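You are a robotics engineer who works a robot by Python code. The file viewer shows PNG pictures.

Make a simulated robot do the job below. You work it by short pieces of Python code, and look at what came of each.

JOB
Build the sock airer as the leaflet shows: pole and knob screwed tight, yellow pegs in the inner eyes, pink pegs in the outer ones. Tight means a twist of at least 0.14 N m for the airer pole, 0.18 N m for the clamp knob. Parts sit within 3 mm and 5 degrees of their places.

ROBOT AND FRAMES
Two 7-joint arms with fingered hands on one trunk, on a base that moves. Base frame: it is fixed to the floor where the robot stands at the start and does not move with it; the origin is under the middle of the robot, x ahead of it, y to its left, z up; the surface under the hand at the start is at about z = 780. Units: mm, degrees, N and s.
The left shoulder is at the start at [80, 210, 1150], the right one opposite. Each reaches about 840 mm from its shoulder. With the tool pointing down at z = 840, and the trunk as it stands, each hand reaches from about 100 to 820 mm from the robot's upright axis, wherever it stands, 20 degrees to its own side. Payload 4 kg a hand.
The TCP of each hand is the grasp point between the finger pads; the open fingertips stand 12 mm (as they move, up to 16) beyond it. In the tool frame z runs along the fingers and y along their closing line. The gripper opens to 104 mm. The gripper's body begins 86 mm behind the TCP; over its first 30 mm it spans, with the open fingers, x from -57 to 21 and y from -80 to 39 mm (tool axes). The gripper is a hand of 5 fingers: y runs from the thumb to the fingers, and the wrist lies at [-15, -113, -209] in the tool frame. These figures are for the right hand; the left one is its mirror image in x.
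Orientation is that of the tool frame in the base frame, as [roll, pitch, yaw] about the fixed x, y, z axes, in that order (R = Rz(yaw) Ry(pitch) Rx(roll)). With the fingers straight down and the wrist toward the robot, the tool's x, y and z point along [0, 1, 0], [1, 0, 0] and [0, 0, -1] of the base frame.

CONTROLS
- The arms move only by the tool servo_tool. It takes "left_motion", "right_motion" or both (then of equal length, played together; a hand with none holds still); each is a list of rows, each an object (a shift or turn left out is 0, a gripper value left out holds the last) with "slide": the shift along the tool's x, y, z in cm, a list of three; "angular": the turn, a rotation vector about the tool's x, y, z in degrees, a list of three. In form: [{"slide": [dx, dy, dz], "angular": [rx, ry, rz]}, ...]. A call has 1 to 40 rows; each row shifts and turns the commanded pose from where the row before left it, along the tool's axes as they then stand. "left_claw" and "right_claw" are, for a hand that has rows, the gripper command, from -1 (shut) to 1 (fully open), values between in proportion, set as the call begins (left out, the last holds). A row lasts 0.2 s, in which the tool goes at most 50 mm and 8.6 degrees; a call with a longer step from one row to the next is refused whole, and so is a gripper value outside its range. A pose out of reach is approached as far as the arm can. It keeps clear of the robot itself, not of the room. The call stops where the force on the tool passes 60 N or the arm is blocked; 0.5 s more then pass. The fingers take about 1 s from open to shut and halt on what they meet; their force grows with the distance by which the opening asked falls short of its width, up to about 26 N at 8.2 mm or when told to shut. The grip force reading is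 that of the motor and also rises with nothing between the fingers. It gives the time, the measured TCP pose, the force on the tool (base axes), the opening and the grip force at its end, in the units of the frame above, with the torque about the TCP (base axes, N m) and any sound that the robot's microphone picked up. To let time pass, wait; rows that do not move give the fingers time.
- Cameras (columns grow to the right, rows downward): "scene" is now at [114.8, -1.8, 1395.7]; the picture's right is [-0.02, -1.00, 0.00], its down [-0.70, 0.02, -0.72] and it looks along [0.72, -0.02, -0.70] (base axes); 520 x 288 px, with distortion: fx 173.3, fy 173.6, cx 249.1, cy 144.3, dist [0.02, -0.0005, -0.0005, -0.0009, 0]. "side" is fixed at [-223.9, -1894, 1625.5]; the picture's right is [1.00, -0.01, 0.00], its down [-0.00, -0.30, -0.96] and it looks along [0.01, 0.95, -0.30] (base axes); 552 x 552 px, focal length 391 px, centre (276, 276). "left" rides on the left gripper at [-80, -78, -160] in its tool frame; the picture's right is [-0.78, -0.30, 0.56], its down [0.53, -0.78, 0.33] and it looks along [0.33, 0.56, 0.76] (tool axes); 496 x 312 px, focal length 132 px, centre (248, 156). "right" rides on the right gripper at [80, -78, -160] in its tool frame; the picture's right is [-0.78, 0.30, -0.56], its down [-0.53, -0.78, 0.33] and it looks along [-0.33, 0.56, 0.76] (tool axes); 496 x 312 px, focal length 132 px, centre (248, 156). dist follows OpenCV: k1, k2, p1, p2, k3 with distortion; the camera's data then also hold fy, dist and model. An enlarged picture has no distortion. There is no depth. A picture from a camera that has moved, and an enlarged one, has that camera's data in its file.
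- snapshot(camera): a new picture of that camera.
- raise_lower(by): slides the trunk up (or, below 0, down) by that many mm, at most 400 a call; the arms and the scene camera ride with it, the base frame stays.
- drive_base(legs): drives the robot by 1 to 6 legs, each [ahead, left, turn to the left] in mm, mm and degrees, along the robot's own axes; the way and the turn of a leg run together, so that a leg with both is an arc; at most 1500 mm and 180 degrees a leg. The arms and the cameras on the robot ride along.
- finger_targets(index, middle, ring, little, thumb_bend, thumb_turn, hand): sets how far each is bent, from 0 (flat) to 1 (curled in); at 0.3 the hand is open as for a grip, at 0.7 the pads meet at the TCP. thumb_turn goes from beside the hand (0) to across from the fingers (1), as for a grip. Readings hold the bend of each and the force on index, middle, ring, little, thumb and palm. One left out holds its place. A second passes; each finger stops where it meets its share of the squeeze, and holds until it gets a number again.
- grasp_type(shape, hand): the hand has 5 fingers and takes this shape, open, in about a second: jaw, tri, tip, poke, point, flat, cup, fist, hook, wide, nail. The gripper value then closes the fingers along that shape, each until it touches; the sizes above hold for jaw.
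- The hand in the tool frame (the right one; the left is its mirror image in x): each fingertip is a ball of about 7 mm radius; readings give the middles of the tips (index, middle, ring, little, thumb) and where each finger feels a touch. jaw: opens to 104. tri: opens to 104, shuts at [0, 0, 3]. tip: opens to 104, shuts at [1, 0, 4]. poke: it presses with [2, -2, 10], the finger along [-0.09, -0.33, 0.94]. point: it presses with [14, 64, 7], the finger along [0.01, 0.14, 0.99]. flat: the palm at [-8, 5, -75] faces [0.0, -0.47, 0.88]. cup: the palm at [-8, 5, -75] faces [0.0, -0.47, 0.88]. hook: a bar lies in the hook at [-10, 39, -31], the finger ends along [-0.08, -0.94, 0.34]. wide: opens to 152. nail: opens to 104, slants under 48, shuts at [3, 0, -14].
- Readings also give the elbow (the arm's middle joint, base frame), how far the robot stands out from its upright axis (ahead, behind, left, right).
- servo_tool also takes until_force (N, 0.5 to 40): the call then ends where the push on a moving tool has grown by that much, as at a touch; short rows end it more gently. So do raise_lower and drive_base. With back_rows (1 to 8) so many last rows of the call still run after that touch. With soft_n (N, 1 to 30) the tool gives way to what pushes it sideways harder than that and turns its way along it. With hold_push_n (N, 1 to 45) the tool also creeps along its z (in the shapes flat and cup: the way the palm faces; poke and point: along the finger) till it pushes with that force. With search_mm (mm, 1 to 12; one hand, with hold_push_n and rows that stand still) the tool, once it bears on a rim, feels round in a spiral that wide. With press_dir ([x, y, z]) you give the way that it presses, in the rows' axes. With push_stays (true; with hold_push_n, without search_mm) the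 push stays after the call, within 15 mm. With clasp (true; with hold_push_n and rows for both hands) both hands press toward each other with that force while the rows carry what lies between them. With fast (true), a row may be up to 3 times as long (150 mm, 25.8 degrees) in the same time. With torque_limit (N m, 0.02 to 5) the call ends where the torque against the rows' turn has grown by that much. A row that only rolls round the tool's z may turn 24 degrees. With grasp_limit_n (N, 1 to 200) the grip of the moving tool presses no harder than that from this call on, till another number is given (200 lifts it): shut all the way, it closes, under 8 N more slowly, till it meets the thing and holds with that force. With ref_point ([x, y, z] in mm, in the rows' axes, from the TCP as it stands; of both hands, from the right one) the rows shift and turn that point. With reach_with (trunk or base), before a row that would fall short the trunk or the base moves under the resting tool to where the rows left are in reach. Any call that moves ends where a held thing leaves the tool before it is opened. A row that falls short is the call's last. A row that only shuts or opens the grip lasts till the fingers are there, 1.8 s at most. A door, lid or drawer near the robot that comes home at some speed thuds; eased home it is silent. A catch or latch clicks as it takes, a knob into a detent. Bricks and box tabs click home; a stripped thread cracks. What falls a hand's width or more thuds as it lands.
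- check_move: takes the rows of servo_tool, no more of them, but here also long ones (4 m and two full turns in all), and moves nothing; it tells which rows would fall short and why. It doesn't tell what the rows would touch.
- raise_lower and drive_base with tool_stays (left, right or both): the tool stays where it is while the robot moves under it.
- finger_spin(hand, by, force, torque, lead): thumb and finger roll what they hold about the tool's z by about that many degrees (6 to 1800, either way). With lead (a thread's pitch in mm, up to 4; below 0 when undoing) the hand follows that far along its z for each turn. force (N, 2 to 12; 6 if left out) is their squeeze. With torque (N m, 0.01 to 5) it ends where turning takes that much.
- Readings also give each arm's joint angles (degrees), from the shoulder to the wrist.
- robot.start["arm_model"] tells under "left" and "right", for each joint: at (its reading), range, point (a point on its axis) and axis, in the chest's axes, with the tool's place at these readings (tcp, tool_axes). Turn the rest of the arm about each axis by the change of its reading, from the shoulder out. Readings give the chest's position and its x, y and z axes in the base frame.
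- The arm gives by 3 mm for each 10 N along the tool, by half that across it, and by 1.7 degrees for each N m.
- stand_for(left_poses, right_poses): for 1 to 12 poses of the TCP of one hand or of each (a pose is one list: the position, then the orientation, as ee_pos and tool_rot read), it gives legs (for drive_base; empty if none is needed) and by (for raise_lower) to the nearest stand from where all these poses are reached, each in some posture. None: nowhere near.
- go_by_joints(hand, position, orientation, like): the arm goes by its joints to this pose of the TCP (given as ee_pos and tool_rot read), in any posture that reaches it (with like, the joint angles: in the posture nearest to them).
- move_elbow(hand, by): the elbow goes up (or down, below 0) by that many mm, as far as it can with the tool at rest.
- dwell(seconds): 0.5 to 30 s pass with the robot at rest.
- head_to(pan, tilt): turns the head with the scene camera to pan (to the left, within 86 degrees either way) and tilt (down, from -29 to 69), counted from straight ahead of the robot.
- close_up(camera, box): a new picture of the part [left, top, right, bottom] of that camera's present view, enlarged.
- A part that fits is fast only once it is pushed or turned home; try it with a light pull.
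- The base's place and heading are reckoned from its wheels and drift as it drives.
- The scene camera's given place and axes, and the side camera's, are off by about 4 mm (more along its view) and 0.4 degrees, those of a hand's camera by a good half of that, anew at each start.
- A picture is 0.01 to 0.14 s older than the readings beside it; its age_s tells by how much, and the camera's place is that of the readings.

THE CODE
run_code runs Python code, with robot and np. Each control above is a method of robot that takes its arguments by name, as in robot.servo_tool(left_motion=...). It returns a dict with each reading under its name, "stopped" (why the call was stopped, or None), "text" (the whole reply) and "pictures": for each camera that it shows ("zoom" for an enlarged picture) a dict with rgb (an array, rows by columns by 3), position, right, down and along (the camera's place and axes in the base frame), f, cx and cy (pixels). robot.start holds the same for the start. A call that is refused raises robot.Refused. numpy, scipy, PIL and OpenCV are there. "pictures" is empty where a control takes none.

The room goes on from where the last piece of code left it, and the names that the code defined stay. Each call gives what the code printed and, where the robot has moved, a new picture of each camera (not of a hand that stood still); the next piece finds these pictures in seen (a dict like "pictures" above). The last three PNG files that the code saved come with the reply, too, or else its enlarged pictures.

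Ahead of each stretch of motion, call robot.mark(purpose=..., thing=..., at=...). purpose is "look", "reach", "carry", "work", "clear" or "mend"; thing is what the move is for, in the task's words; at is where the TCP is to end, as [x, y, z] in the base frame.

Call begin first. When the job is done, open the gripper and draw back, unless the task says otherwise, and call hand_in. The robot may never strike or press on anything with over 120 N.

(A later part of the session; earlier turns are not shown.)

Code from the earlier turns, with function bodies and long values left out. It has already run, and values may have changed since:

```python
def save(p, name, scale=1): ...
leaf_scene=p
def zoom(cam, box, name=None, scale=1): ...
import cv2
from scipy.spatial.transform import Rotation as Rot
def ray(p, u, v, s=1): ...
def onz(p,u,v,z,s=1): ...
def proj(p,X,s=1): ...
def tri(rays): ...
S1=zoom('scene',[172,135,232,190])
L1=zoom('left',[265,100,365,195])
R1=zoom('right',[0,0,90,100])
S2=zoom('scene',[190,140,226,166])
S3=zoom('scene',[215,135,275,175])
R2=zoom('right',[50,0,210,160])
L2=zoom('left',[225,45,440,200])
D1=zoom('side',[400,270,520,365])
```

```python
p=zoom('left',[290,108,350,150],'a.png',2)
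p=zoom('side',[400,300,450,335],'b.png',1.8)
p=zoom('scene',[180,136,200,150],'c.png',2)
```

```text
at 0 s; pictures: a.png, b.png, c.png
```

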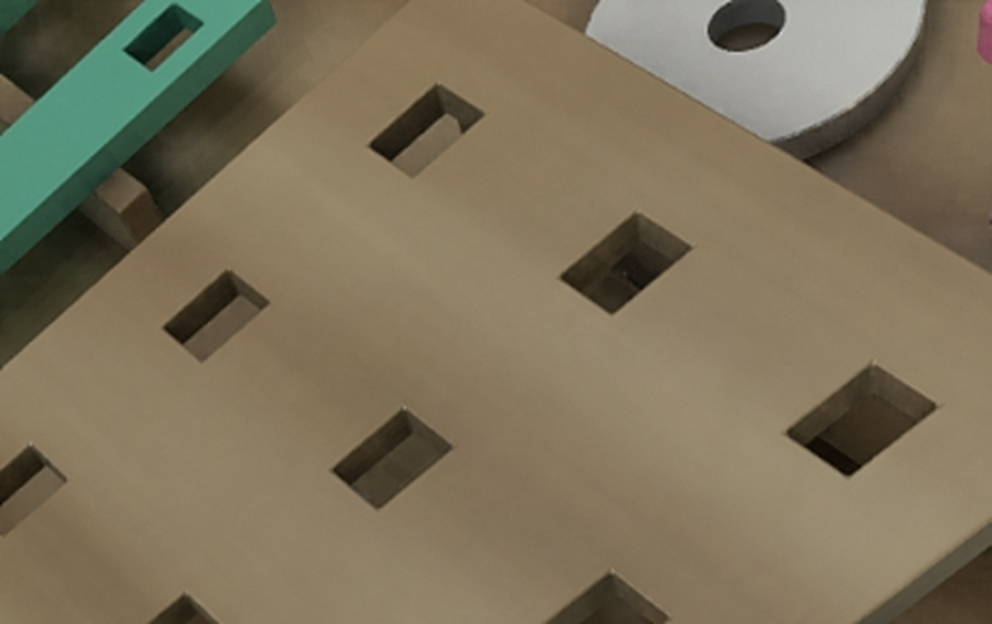

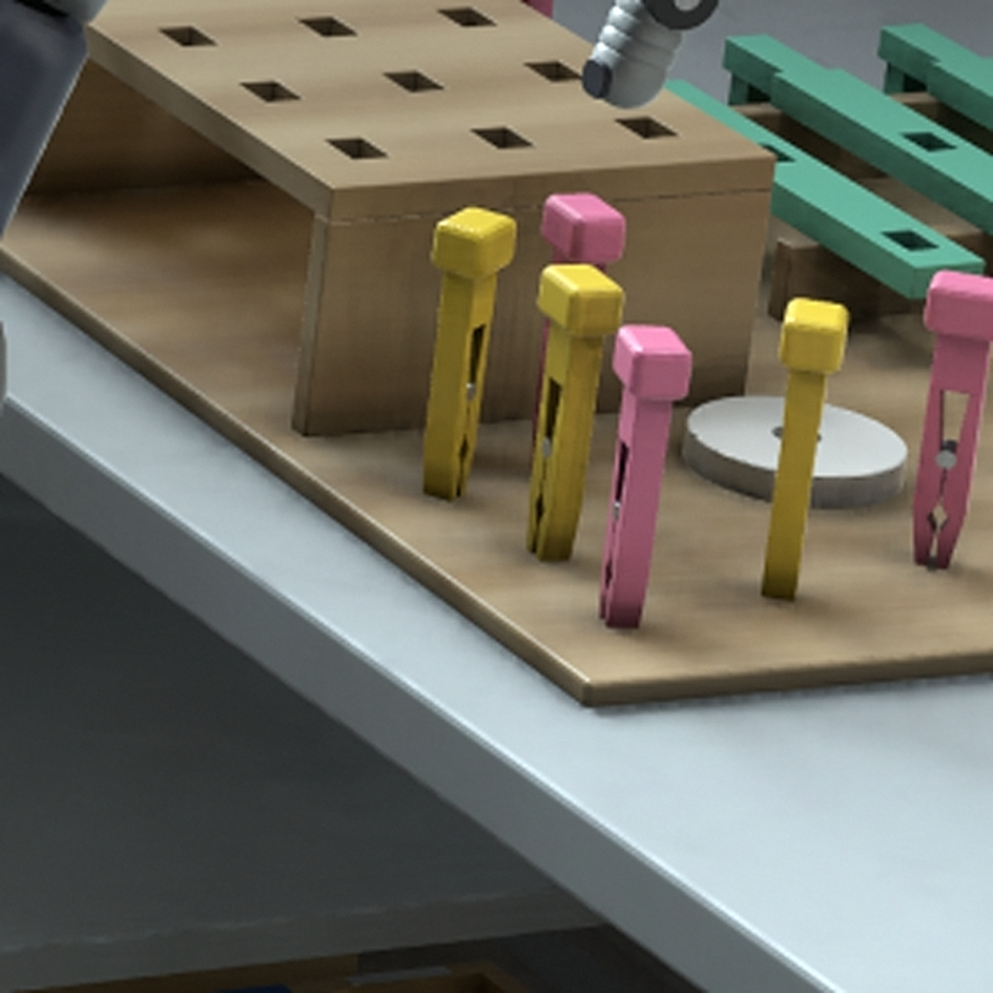

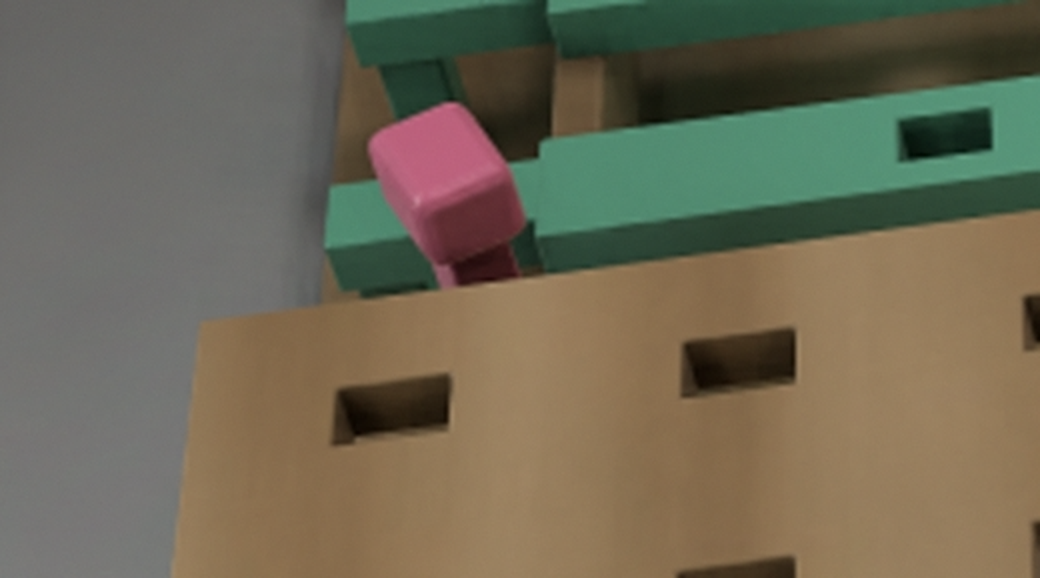

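```python
def zoomavg(cam, box, n=4):
    ps=[zoom(cam,box) for _ in range(n)]
    p=dict(ps[0]); p['rgb']=np.mean([np.asarray(q['rgb'],float) for q in ps],0)
    return p
def enh(p,name,scale=2,gamma=0.5,gain=1.0):
    a=np.clip(gain*(np.asarray(p['rgb'],float)/255)**gamma,0,1)*255
    save({'rgb':a},name,scale)
La=zoomavg('left',[305,120,345,146]); enh(La,'a.png',2,0.6,1.5)
Sa=zoomavg('scene',[198,150,222,164]); enh(Sa,'b.png',2,0.6,1.5)
Ra=zoomavg('right',[0,30,50,85]); enh(Ra,'c.png',2,0.6,1.5)
```

```text
at 0 s; pictures: a.png, b.png, c.png
```

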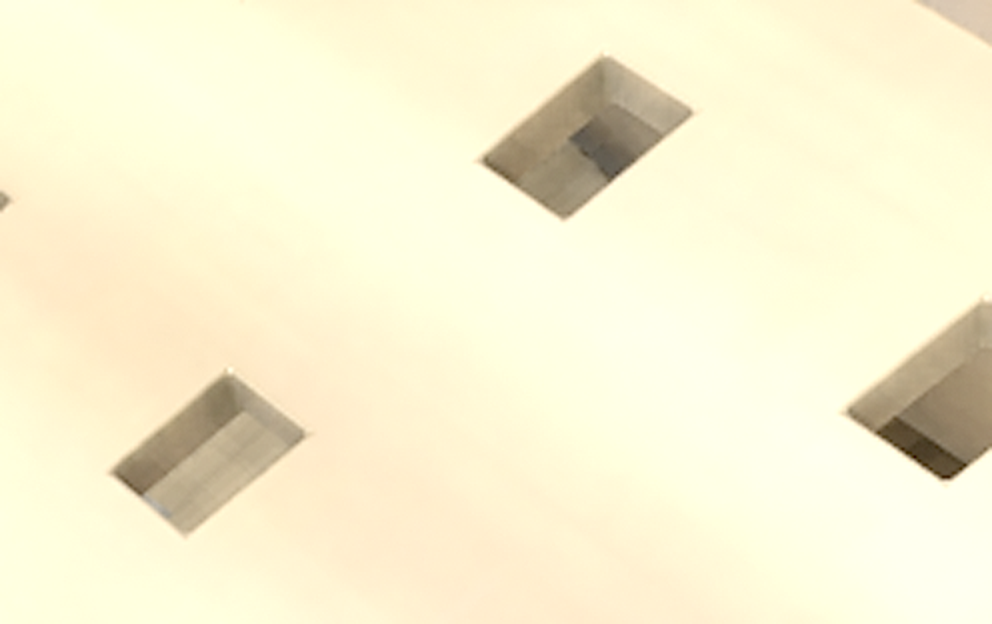

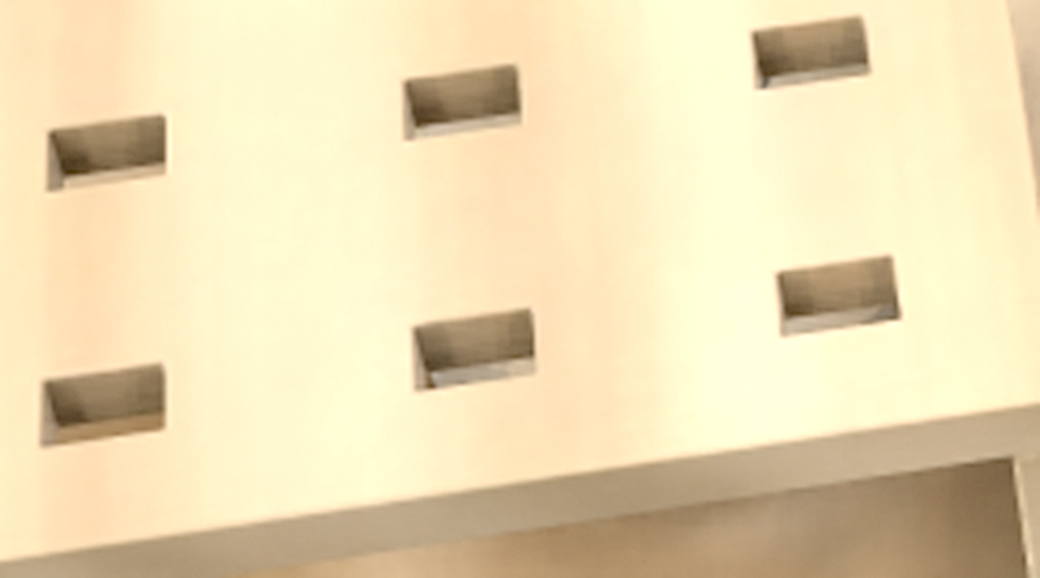

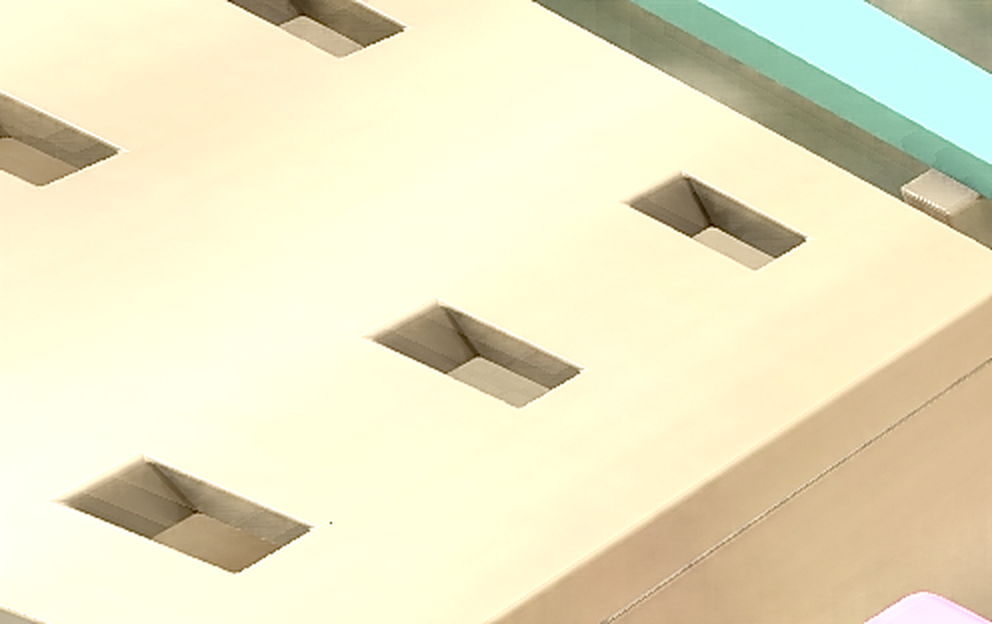

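```python
print('dark', [onz(La,590,150,z,2) for z in (786,796,806)])
B_s=zoomavg('scene',[272,124,320,156],2); save(B_s,'a.png',2)
B_r=zoomavg('right',[195,115,260,172],2); save(B_r,'b.png',2)
B_d=zoomavg('side',[455,320,505,370],2); save(B_d,'c.png',1.8)
```

```text
dark [array([666.34,  94.5 , 786.  ]), array([661.  ,  97.04, 796.  ]), array([655.66,  99.59, 806.  ])]
at 0 s; pictures: a.png, b.png, c.png
```

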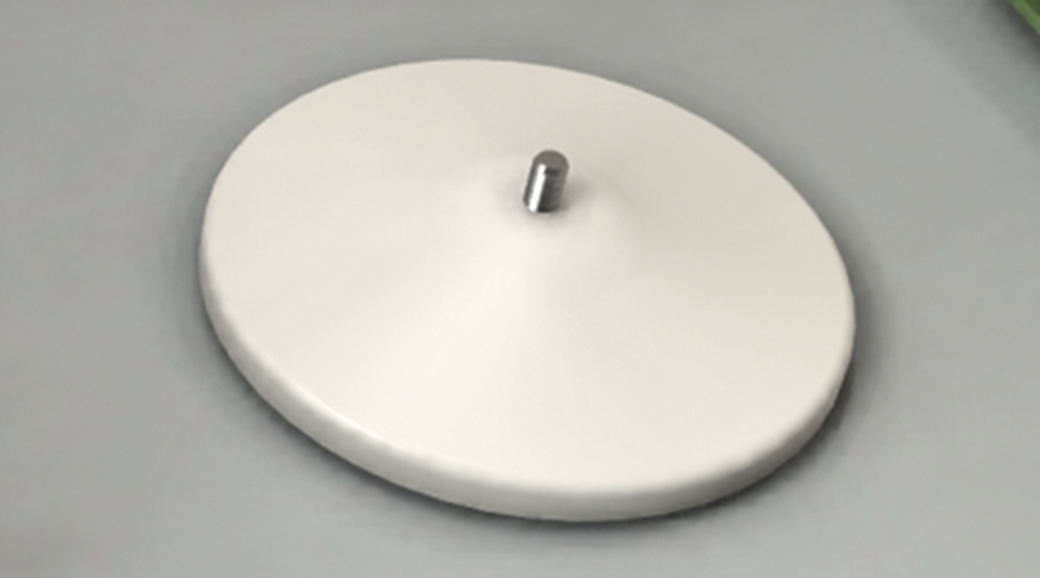

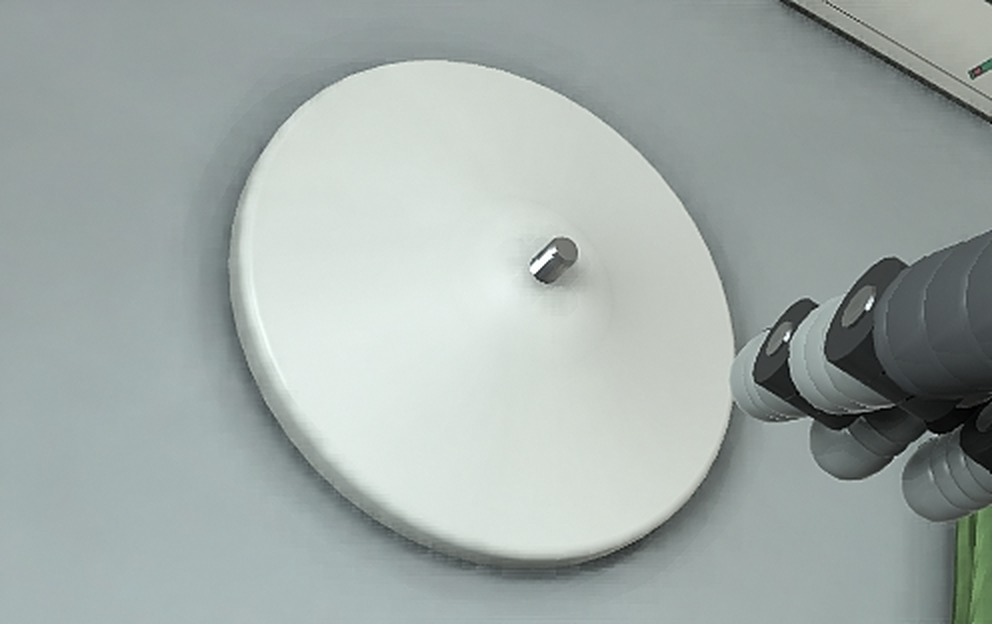

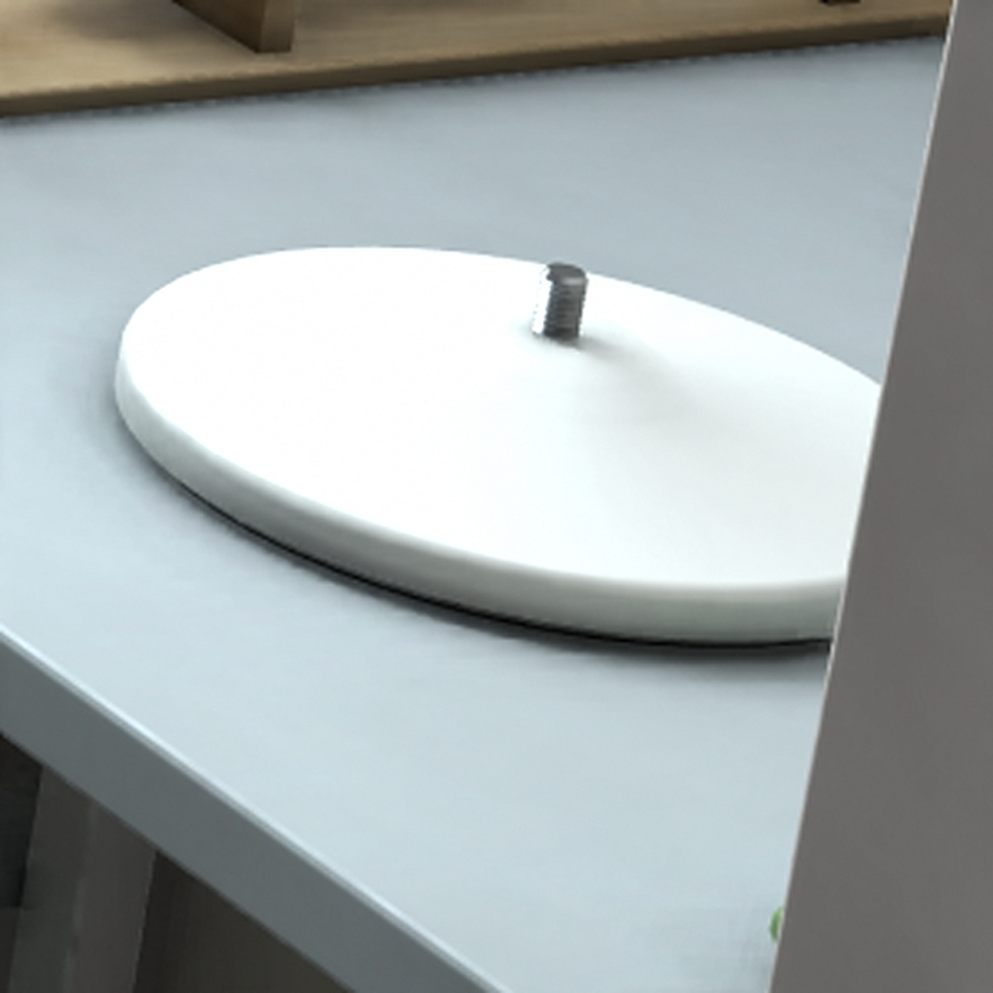

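```python
print('stud', tri([ray(B_s,551,160,2),ray(B_r,565,250,2),ray(B_d,566,270,1.8)]))
print('stud foot', tri([ray(B_s,541,202,2),ray(B_r,544,270,2),ray(B_d,556,333,1.8)]))
P_s=zoomavg('scene',[232,100,268,142],2); save(P_s,'a.png',2)
P_r=zoomavg('right',[152,38,208,98],2); save(P_r,'b.png',2)
P_l=zoomavg('left',[278,46,352,86],2); save(P_l,'c.png',2)
```

```text
stud (array([ 753.61, -255.65,  838.55]), [4.937805158829517, 1.3798384092815867, 3.974066024215434])
stud foot (array([ 754.11, -256.03,  822.93]), [4.966548987687653, 1.1250492013924074, 4.550764942322625])
at 0 s; pictures: a.png, b.png, c.png
```

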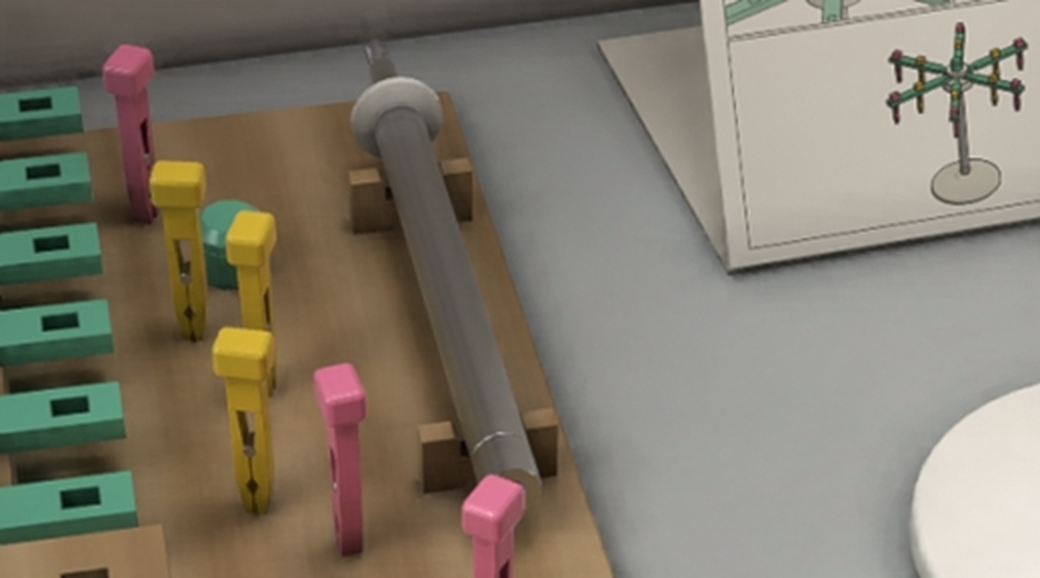

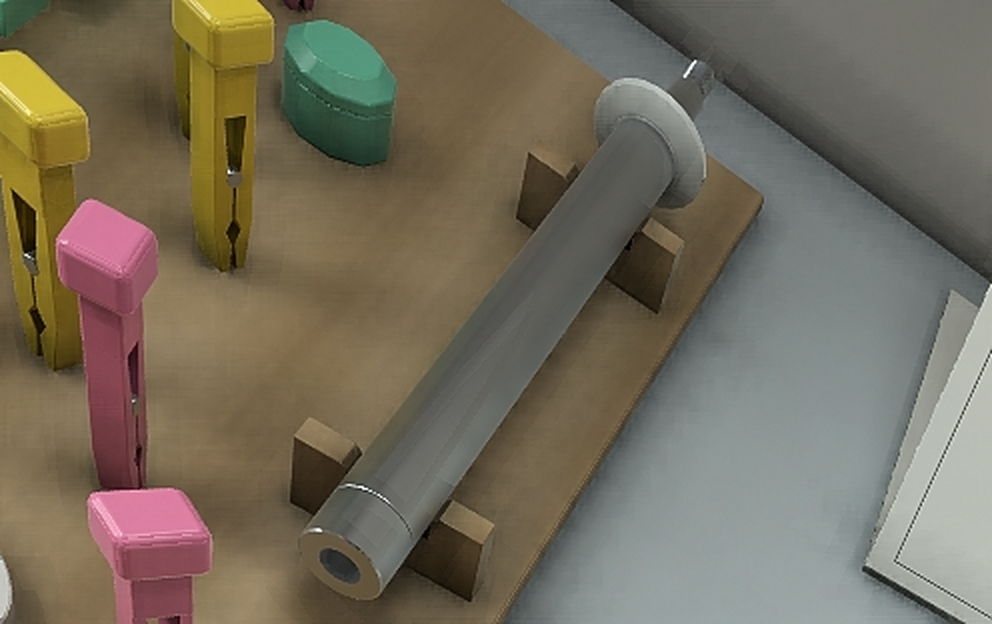

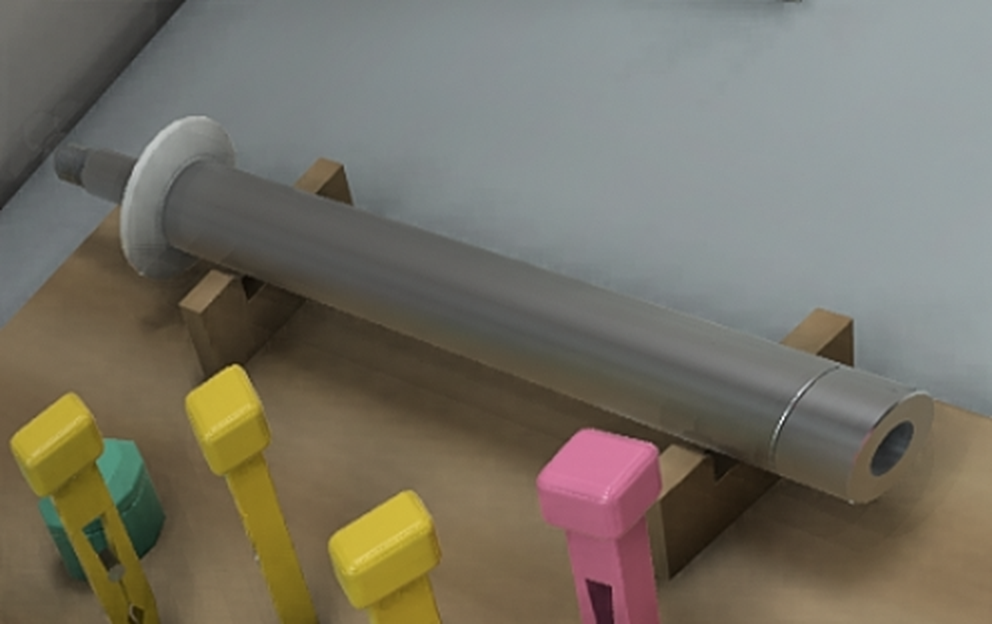

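```python
P_d=zoomavg('side',[452,305,504,335],2); save(P_d,'a.png',1.8)
A_s=zoomavg('scene',[182,104,226,144],2); save(A_s,'b.png',2)
A_l=zoomavg('left',[228,74,312,152],2); save(A_l,'c.png',2)
```

```text
at 0 s; pictures: a.png, b.png, c.png
```

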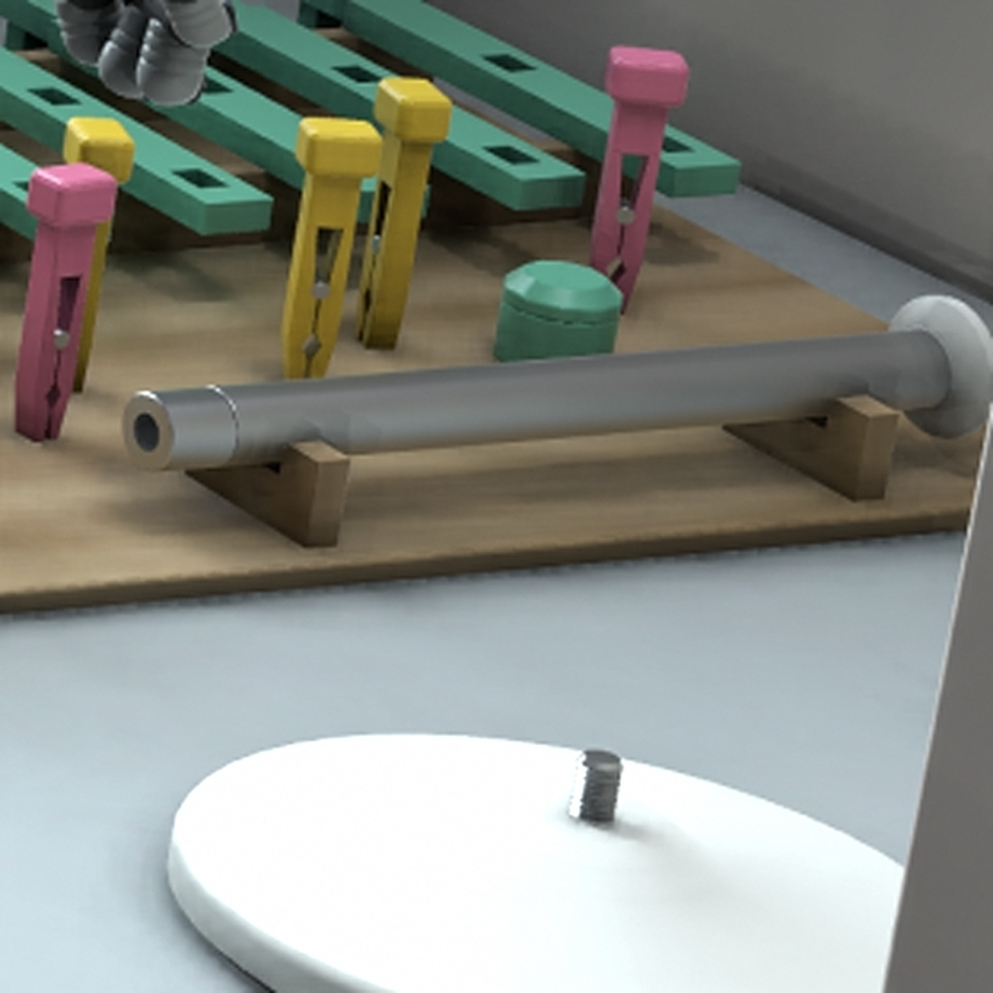

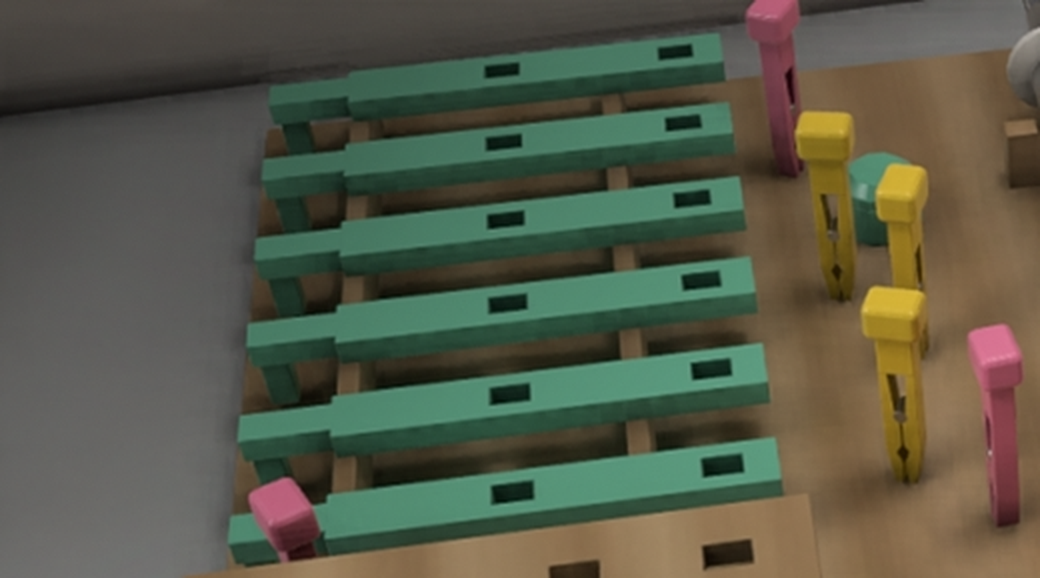

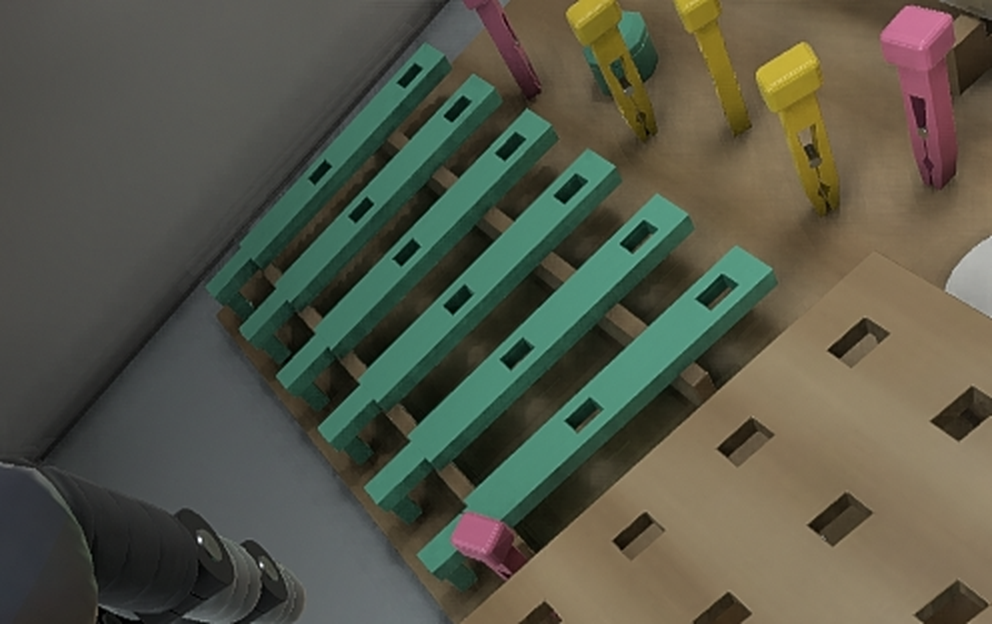

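```python
from scipy.optimize import least_squares
D2=zoom('side',[400,300,450,335])
CORR={c:np.zeros(6) for c in ('scene','side','left','right')}
def zoom(cam, box, name=None, scale=1):
    r = robot.close_up(camera=cam, box=[float(b) for b in box])
    p = dict(r['pictures']['zoom']); p['cam']=cam
    if name: save(p,name,scale)
    return p
for c,ps in (('scene',[S1,S2,S3,B_s,P_s,A_s,Sa]),('left',[L1,L2,P_l,A_l,La]),('right',[R1,R2,B_r,P_r,Ra]),('side',[D1,D2,B_d,P_d])):
    for p in ps: p['cam']=c
def campose(p,corr=None):
    c=(corr or CORR)[p['cam']]
    R=np.array([p['right'],p['down'],p['along']],float).T
    U,_,Vt=np.linalg.svd(R); R=U@Vt
    o=np.array(p['position'],float)+R@c[:3]
    R=R@Rot.from_rotvec(np.radians(c[3:])).as_matrix()
    if 'fix' in p:   # correction of this one view (base frame: shift, rotation vector)
        o=o+p['fix'][:3]; R=Rot.from_rotvec(np.radians(p['fix'][3:])).as_matrix()@R
    return o,R
def ray(p,u,v,s=1,corr=None):
    o,R=campose(p,corr)
    d=R@np.array([(u/s-p['cx'])/p['f'],(v/s-p['cy'])/p['f'],1.]); return o,d/np.linalg.norm(d)
def proj(p,X,s=1,corr=None):
    o,R=campose(p,corr); Y=(np.array(X,float)-o)@R
    return np.stack([p['cx']+p['f']*Y[...,0]/Y[...,2],p['cy']+p['f']*Y[...,1]/Y[...,2]],-1)*s
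OBS=[]
def ob(p,s,**k):
    for n,(u,v) in k.items(): OBS.append((n,p,u/s,v/s))
ob(A_s,2,i1=(513,491),i2=(510,393),i3=(508,303),i4=(505,219),i5=(503,142),i6=(502,70),o1=(723,465),o2=(712,369),o3=(701,280),o4=(692,198),o5=(683,122),o6=(675,52))
ob(A_l,2,i1=(583,414),i2=(515,353),i3=(458,298),i4=(406,252),i5=(361,210),i6=(320,172),o1=(716,291),o2=(638,236),o3=(571,188),o4=(511,146),o5=(457,109),o6=(409,75))
ob(R1,2,i1=(379,160),i2=(492,109),i3=(589,65),i4=(673,27),o1=(632,302),o2=(717,246),o3=(790,197),o4=(855,154),o5=(911,116),o6=(962,83),h34=(393,309),h24=(261,382),h14=(102,471),h33=(162,189),rFR=(180,588),rBR=(567,337))
ob(P_d,1.8,o5=(511,155),o3=(200,179),i6=(508,62),i5=(359,74),i3=(52,96),pole0=(146,431))
ob(S1,2,h31=(350,123),h32=(466,107),h33=(580,92),h34=(691,77),h21=(344,202),h22=(465,184),h23=(584,167),h24=(700,151),h11=(337,288),h12=(464,269),h13=(587,250),h14=(708,233),rFR=(785,267),rBR=(750,34),rFL=(259,346),rBL=(287,97))
ob(L1,2,h31=(234,341),h32=(317,269),h33=(405,191),h34=(497,109),h21=(295,412),h22=(386,335),h23=(482,254),h24=(586,168),h11=(364,495),h12=(466,415),h13=(574,329),h14=(691,238),rFR=(828,220),rBR=(512,36),rFL=(348,589),rBL=(164,348),washer=(639,62))
ob(D2,1.8,h14=(356,149),h24=(501,138),h34=(647,127),h13=(270,92),h23=(412,81),h33=(553,71),h12=(187,37),h22=(326,27),h32=(465,17),tFR=(589,686),rFR=(331,190),rBR=(776,156))
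ob(P_r,2,pole0=(341,565),leafL=(863,568)); ob(P_l,2,pole0=(892,447)); ob(P_s,2,leafL=(730,269))
ob(B_s,2,stud=(551,160)); ob(B_r,2,stud=(565,250)); ob(B_d,1.8,stud=(566,270))
ob(S3,2,tFR=(818,478)); ob(R2,2,tFR=(552,604)); ob(L2,2,tFR=(905,226)); ob(R1,2,washer=(741,574))
def run_ba(verbose=True, extra=None):
    global PT
    names=sorted({o[0] for o in OBS}); cams=list(CORR)
    X0=np.array([tri([ray(p,u,v) for n,p,u,v in OBS if n==m])[0] for m in names])
    ix={n:i for i,n in enumerate(names)}
    sig={'scene':[2.5,2.5,5,.25,.25,.25],'side':[2.5,2.5,5,.25,.25,.25],'left':[1.5,1.5,3,.15,.15,.15],'right':[1.5,1.5,3,.15,.15,.15]}
    groups={}
    for k,(n,p,u,v) in enumerate(OBS): groups.setdefault(id(p),(p,[]))[1].append((ix[n],u,v))
    def f(x):
        corr={c:x[6*i:6*i+6] for i,c in enumerate(cams)}; X=x[24:].reshape(-1,3); r=[]
        for p,l in groups.values():
            l=np.array(l); r.append(((proj(p,X[l[:,0].astype(int)],1,corr)-l[:,1:])/0.6).ravel())
        for c in cams: r.append(corr[c]/np.array(sig[c]))
        for pre in ('h','io'):
            z=np.array([X[ix[n],2] for n in names if n[0] in pre and n[1:].isdigit()]); r.append((z-z.mean())/0.15)
        if extra: r.append(extra(X,ix,corr))
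        return np.concatenate(r)
    s=least_squares(f,np.concatenate([np.concatenate([CORR[c] for c in cams]),X0.ravel()]),loss='soft_l1',f_scale=2)
    for i,c in enumerate(cams): CORR[c]=s.x[6*i:6*i+6].copy()
    PT={n:s.x[24:].reshape(-1,3)[ix[n]] for n in names}
    cov=np.linalg.inv(s.jac.T@s.jac); sd=np.sqrt(np.diag(cov))
    if verbose:
        for i,c in enumerate(cams): print(c,CORR[c],'+-',sd[6*i:6*i+6])
        e=[np.linalg.norm(proj(p,PT[n])-[u,v]) for n,p,u,v in OBS]; print('rms px',np.sqrt(np.mean(np.square(e))),[(OBS[k][0],OBS[k][1]['cam'],round(e[k],1)) for k in np.argsort(e)[-5:]])
        print('sd stud',sd[24+3*ix['stud']:27+3*ix['stud']])
run_ba()
for n in PT: print(n,PT[n])
```

```text
scene [-0.19  0.96  2.79 -0.25  0.09 -0.08] +- [1.45 1.27 1.88 0.09 0.1  0.08]
side [ 0.18  1.65 -1.22  0.02  0.23  0.07] +- [2.27 2.19 4.63 0.07 0.07 0.08]
left [ 0.66  0.36 -1.58 -0.04  0.13 -0.21] +- [1.25 1.19 1.93 0.1  0.11 0.1 ]
right [ 0.32 -1.35 -3.05  0.03  0.08  0.18] +- [1.19 1.16 1.91 0.08 0.1  0.08]
rms px 0.43352107185881206 [('h34', 'right', np.float64(0.8)), ('rBR', 'left', np.float64(0.8)), ('rFR', 'right', np.float64(0.9)), ('tFR', 'scene', np.float64(0.9)), ('tFR', 'right', np.float64(2.2))]
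sd stud [1.85 1.37 1.95]
h11 [558.22 239.97 863.38]
h12 [566.55 194.37 863.37]
h13 [574.74 149.21 863.36]
h14 [582.53 103.91 863.35]
h21 [601.47 247.48 863.38]
h22 [609.74 202.15 863.4 ]
h23 [617.99 156.99 863.41]
h24 [625.88 111.73 863.39]
h31 [644.99 255.47 863.38]
h32 [652.9  210.15 863.39]
h33 [660.97 164.64 863.39]
h34 [669.43 119.61 863.36]
i1 [742.97 203.7  822.98]
i2 [794.32 213.16 822.95]
i3 [845.12 222.13 823.03]
i4 [896.97 231.67 822.96]
i5 [947.91 240.71 822.93]
i6 [998.68 249.78 822.99]
leafL [ 935.88 -116.18  785.43]
o1 [755.29 134.88 822.99]
o2 [806.34 144.01 822.98]
o3 [857.52 153.22 822.96]
o4 [908.61 162.38 822.99]
o5 [959.72 171.79 822.95]
o6 [1011.1   180.94  822.97]
pole0 [762.29 -19.54 816.76]
rBL [662.91 285.89 861.46]
rBR [696.44  97.12 862.83]
rFL [530.51 261.27 864.44]
rFR [565.25  73.64 863.01]
stud [ 760.08 -257.66  833.08]
tFR [582.01 -85.55 788.27]
washer [691.11  51.37 799.85]
at 0 s; pictures: 067_zoom.png
```

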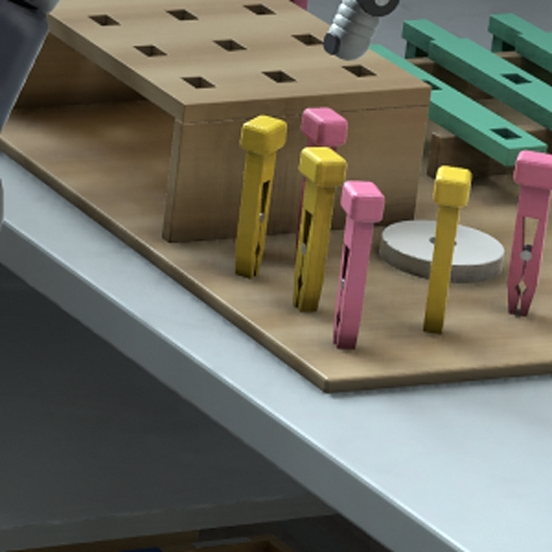

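```python
F_s=zoom('scene',[100,130,420,288],'a.png',2)
F_d=zoom('side',[240,270,520,500],'b.png',1.8)
F_l=zoom('left',[180,100,496,312],'c.png',2)
```

```text
at 0 s; pictures: a.png, b.png, c.png
```

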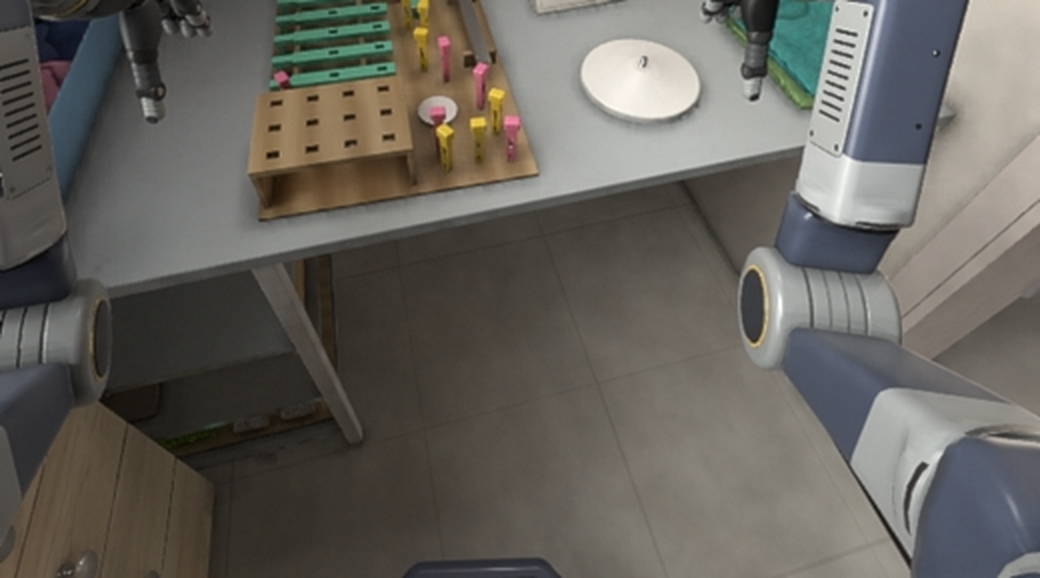

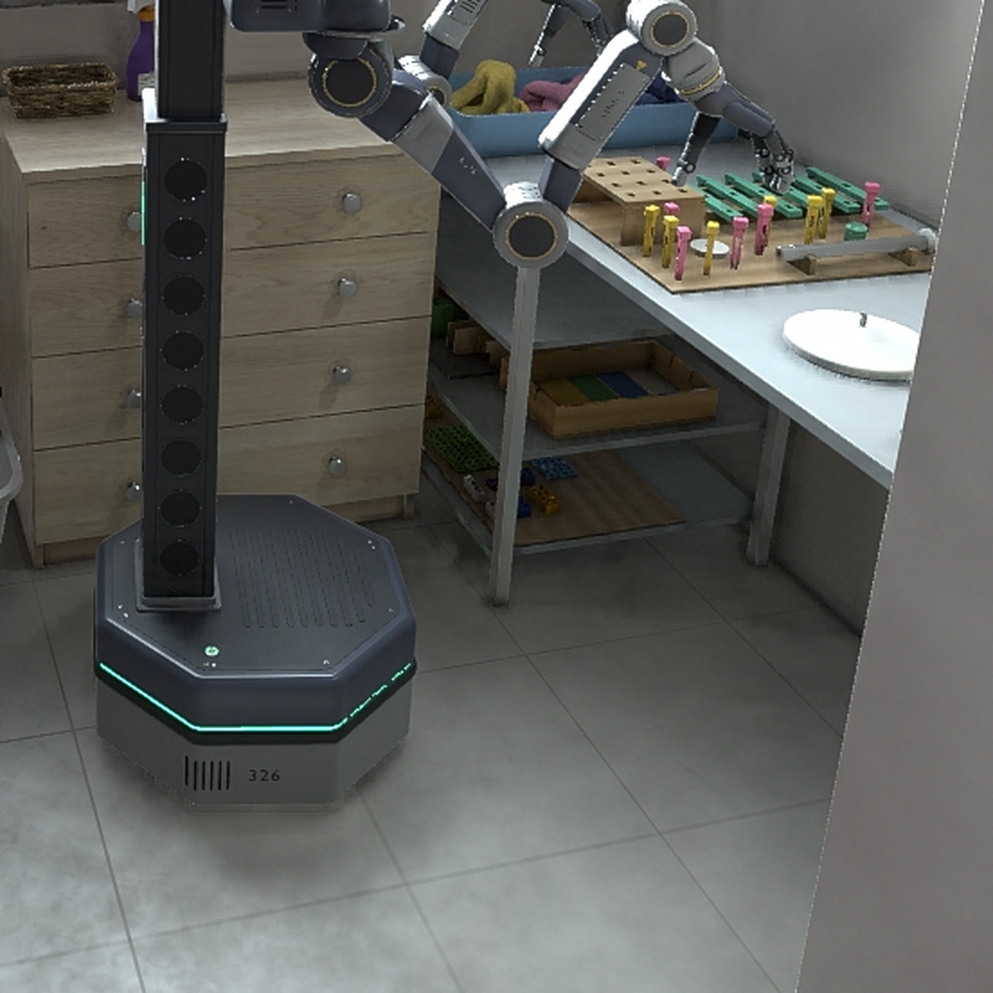

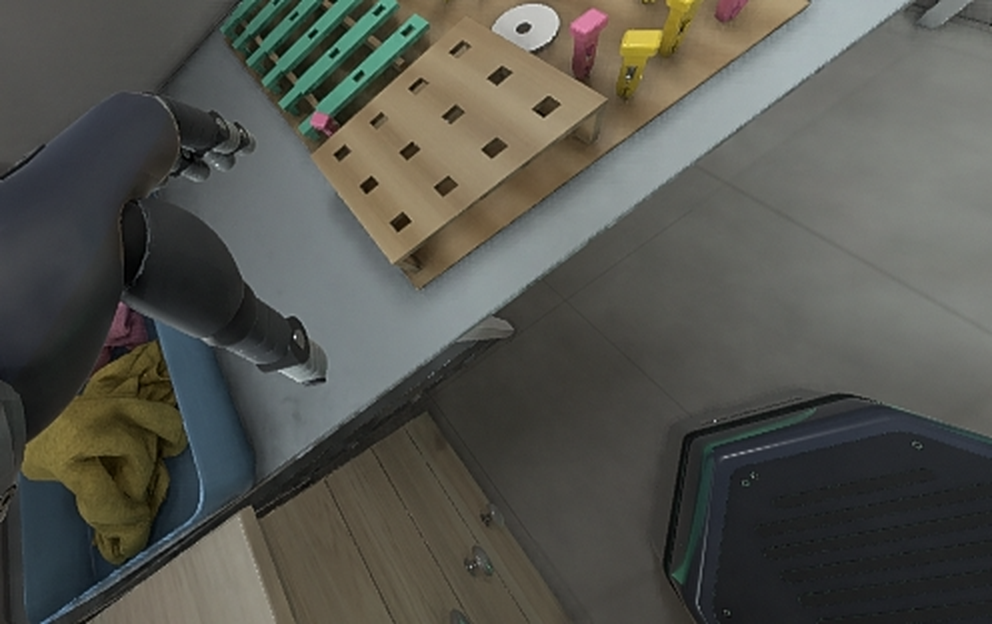

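```python
print('leg foot',onz(F_s,355,443,0,2),onz(F_d,500,605,0,1.8))
print('table edge',[onz(F_s,u,v,785,2) for u,v in ((115,288),(500,208),(800,148))])
print('drawers',onz(F_s,215,487,70,2), onz(F_d,415,515,0,1.8))
print('right leg/wall floor',onz(F_s,745,285,0,2),onz(F_s,905,570,0,2))
print('wall-table',onz(A_s,5,115,785,2),onz(A_s,260,85,785,2),onz(P_s,600,12,785,2))
leaf_scene['cam']='scene'
LR=zoom('right',[210,0,340,135])
print('leaf TL',tri([ray(leaf_scene,118,52),ray(LR,206,2)]),'TR',tri([ray(leaf_scene,383,26),ray(LR,375,186)]),'BR',onz(LR,279,306,785))
print('pole tip',tri([ray(P_s,373,45,2),ray(P_r,701,66,2),ray(P_l,62,160,2)]))
print('collar',tri([ray(P_s,397,115,2),ray(P_r,651,142,2),ray(P_l,178,195,2)]))
print('knob top',tri([ray(P_r,335,52,2),ray(P_d,560,272,1.8)]))
# shelf over the table
Sh=zoom('side',[380,130,540,330],'a.png',1.8)
Sc=zoom('scene',[200,0,520,180],'b.png',2)
```

```text
leg foot [473.73 264.61   0.  ] [490.58 262.16   0.  ]
table edge [array([432.61, 405.98, 785.  ]), array([530.29, -32.13, 785.  ]), array([ 620.14, -452.2 ,  785.  ])]
drawers [386.29 512.45  70.  ] [395.28 551.29   0.  ]
right leg/wall floor [ 814.04 -697.73    0.  ] [ 238.99 -800.46    0.  ]
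wall-table [1026.98  471.61  785.  ] [1047.73  368.82  785.  ] [1146.48  -71.55  785.  ]
leaf TL (array([1083.93,  -79.7 , 1046.07]), [0.43416782392545855, 0.4341678239252102]) TR (array([1168.35, -478.07, 1050.19]), [0.29721419577132757, 0.29721419577135894]) BR [1061.75 -534.36  785.  ]
pole tip (array([1064.29,   35.99,  817.91]), [0.0866466920632467, 0.8008234551595553, 0.7851412622567742])
collar (array([1006.99,   24.42,  817.75]), [0.3064686006400551, 0.1838669469464026, 0.3164337610006637])
knob top (array([934.62,  94.1 , 816.21]), [0.6446127004027405, 0.6446127004029003])
at 0 s; pictures: a.png, b.png
```

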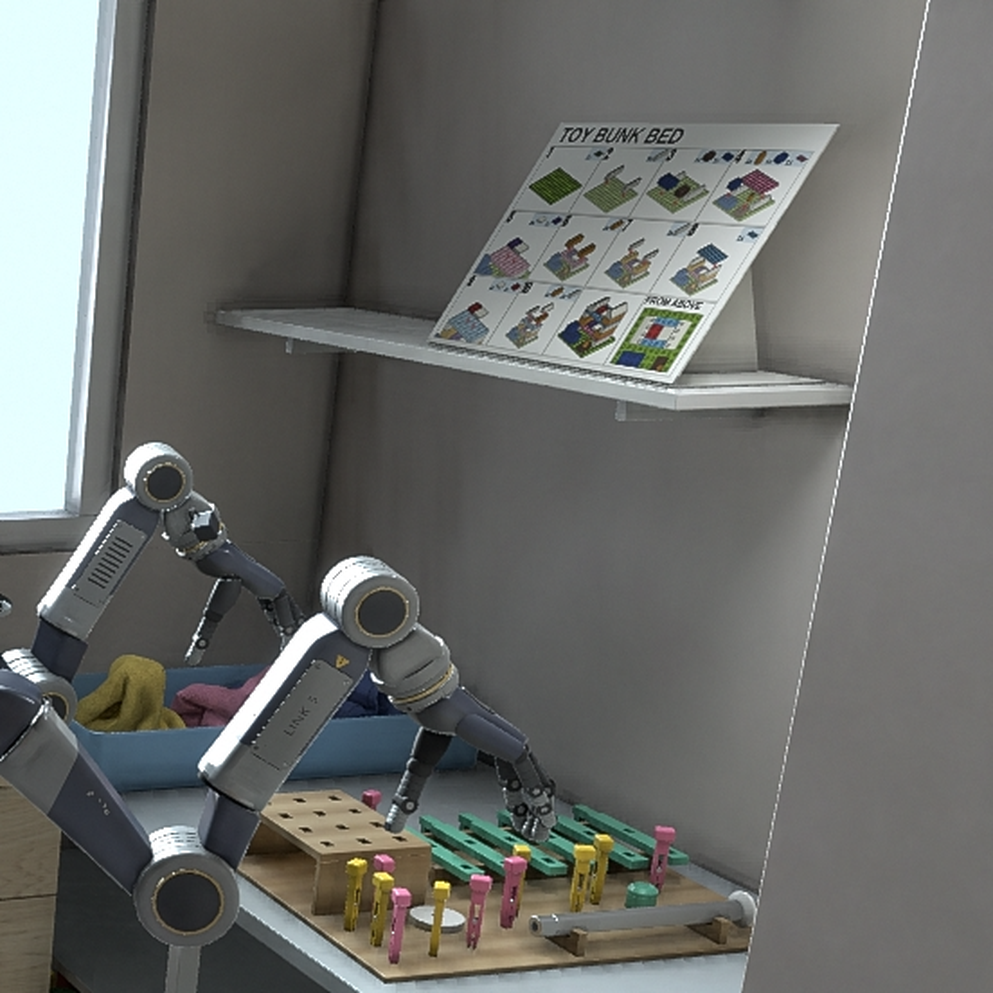

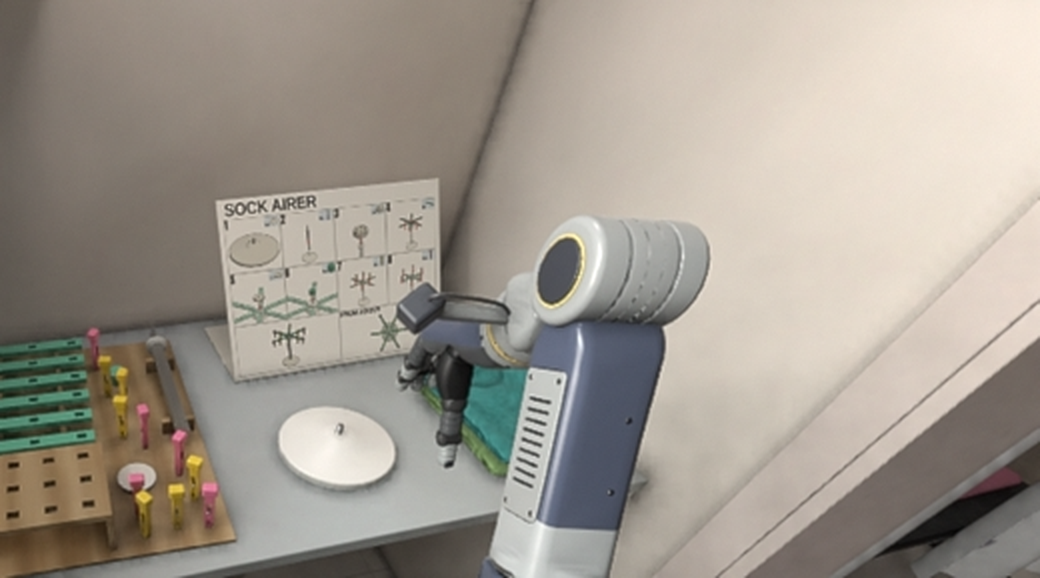

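```python
th=np.radians(12.4); nW=np.array([np.cos(th),np.sin(th),0]); dW=nW@[1047.7,368.8,0]
def onplane(p,u,v,s,n,d):
    o,r=ray(p,u,v,s); return o+r*(d-n@o)/(n@r)
for uv in ((400,310),(800,376)):
    print('shelf rear',onplane(Sh,*uv,1.8,nW,dW))
zs=onplane(Sh,800,376,1.8,nW,dW)[2]
for uv in ((677,392),(218,313)):
    X=onz(Sh,*uv,zs,1.8); print('front',X,'depth',dW-nW@X)
print('bracket', onplane(Sh,620,420,1.8,nW,dW-200))
print(robot.start['chest position'])
help(robot.servo_tool)
print([a for a in dir(robot) if not a.startswith('_')])
```

```text
shelf rear [ 927.09  917.38 1368.94]
shelf rear [1082.43  210.82 1362.28]
front [ 879.29   82.45 1362.28] depth 225.97518126578734
front [ 675.77  947.48 1362.28] depth 238.99150483436472
bracket [ 882.21  190.13 1318.09]
[1.3, 0.3, 1152.0]
Help on function call in module __main__:

call(**given)

['Refused', 'start']
at 0 s; pictures: none, as the robot has not moved
```

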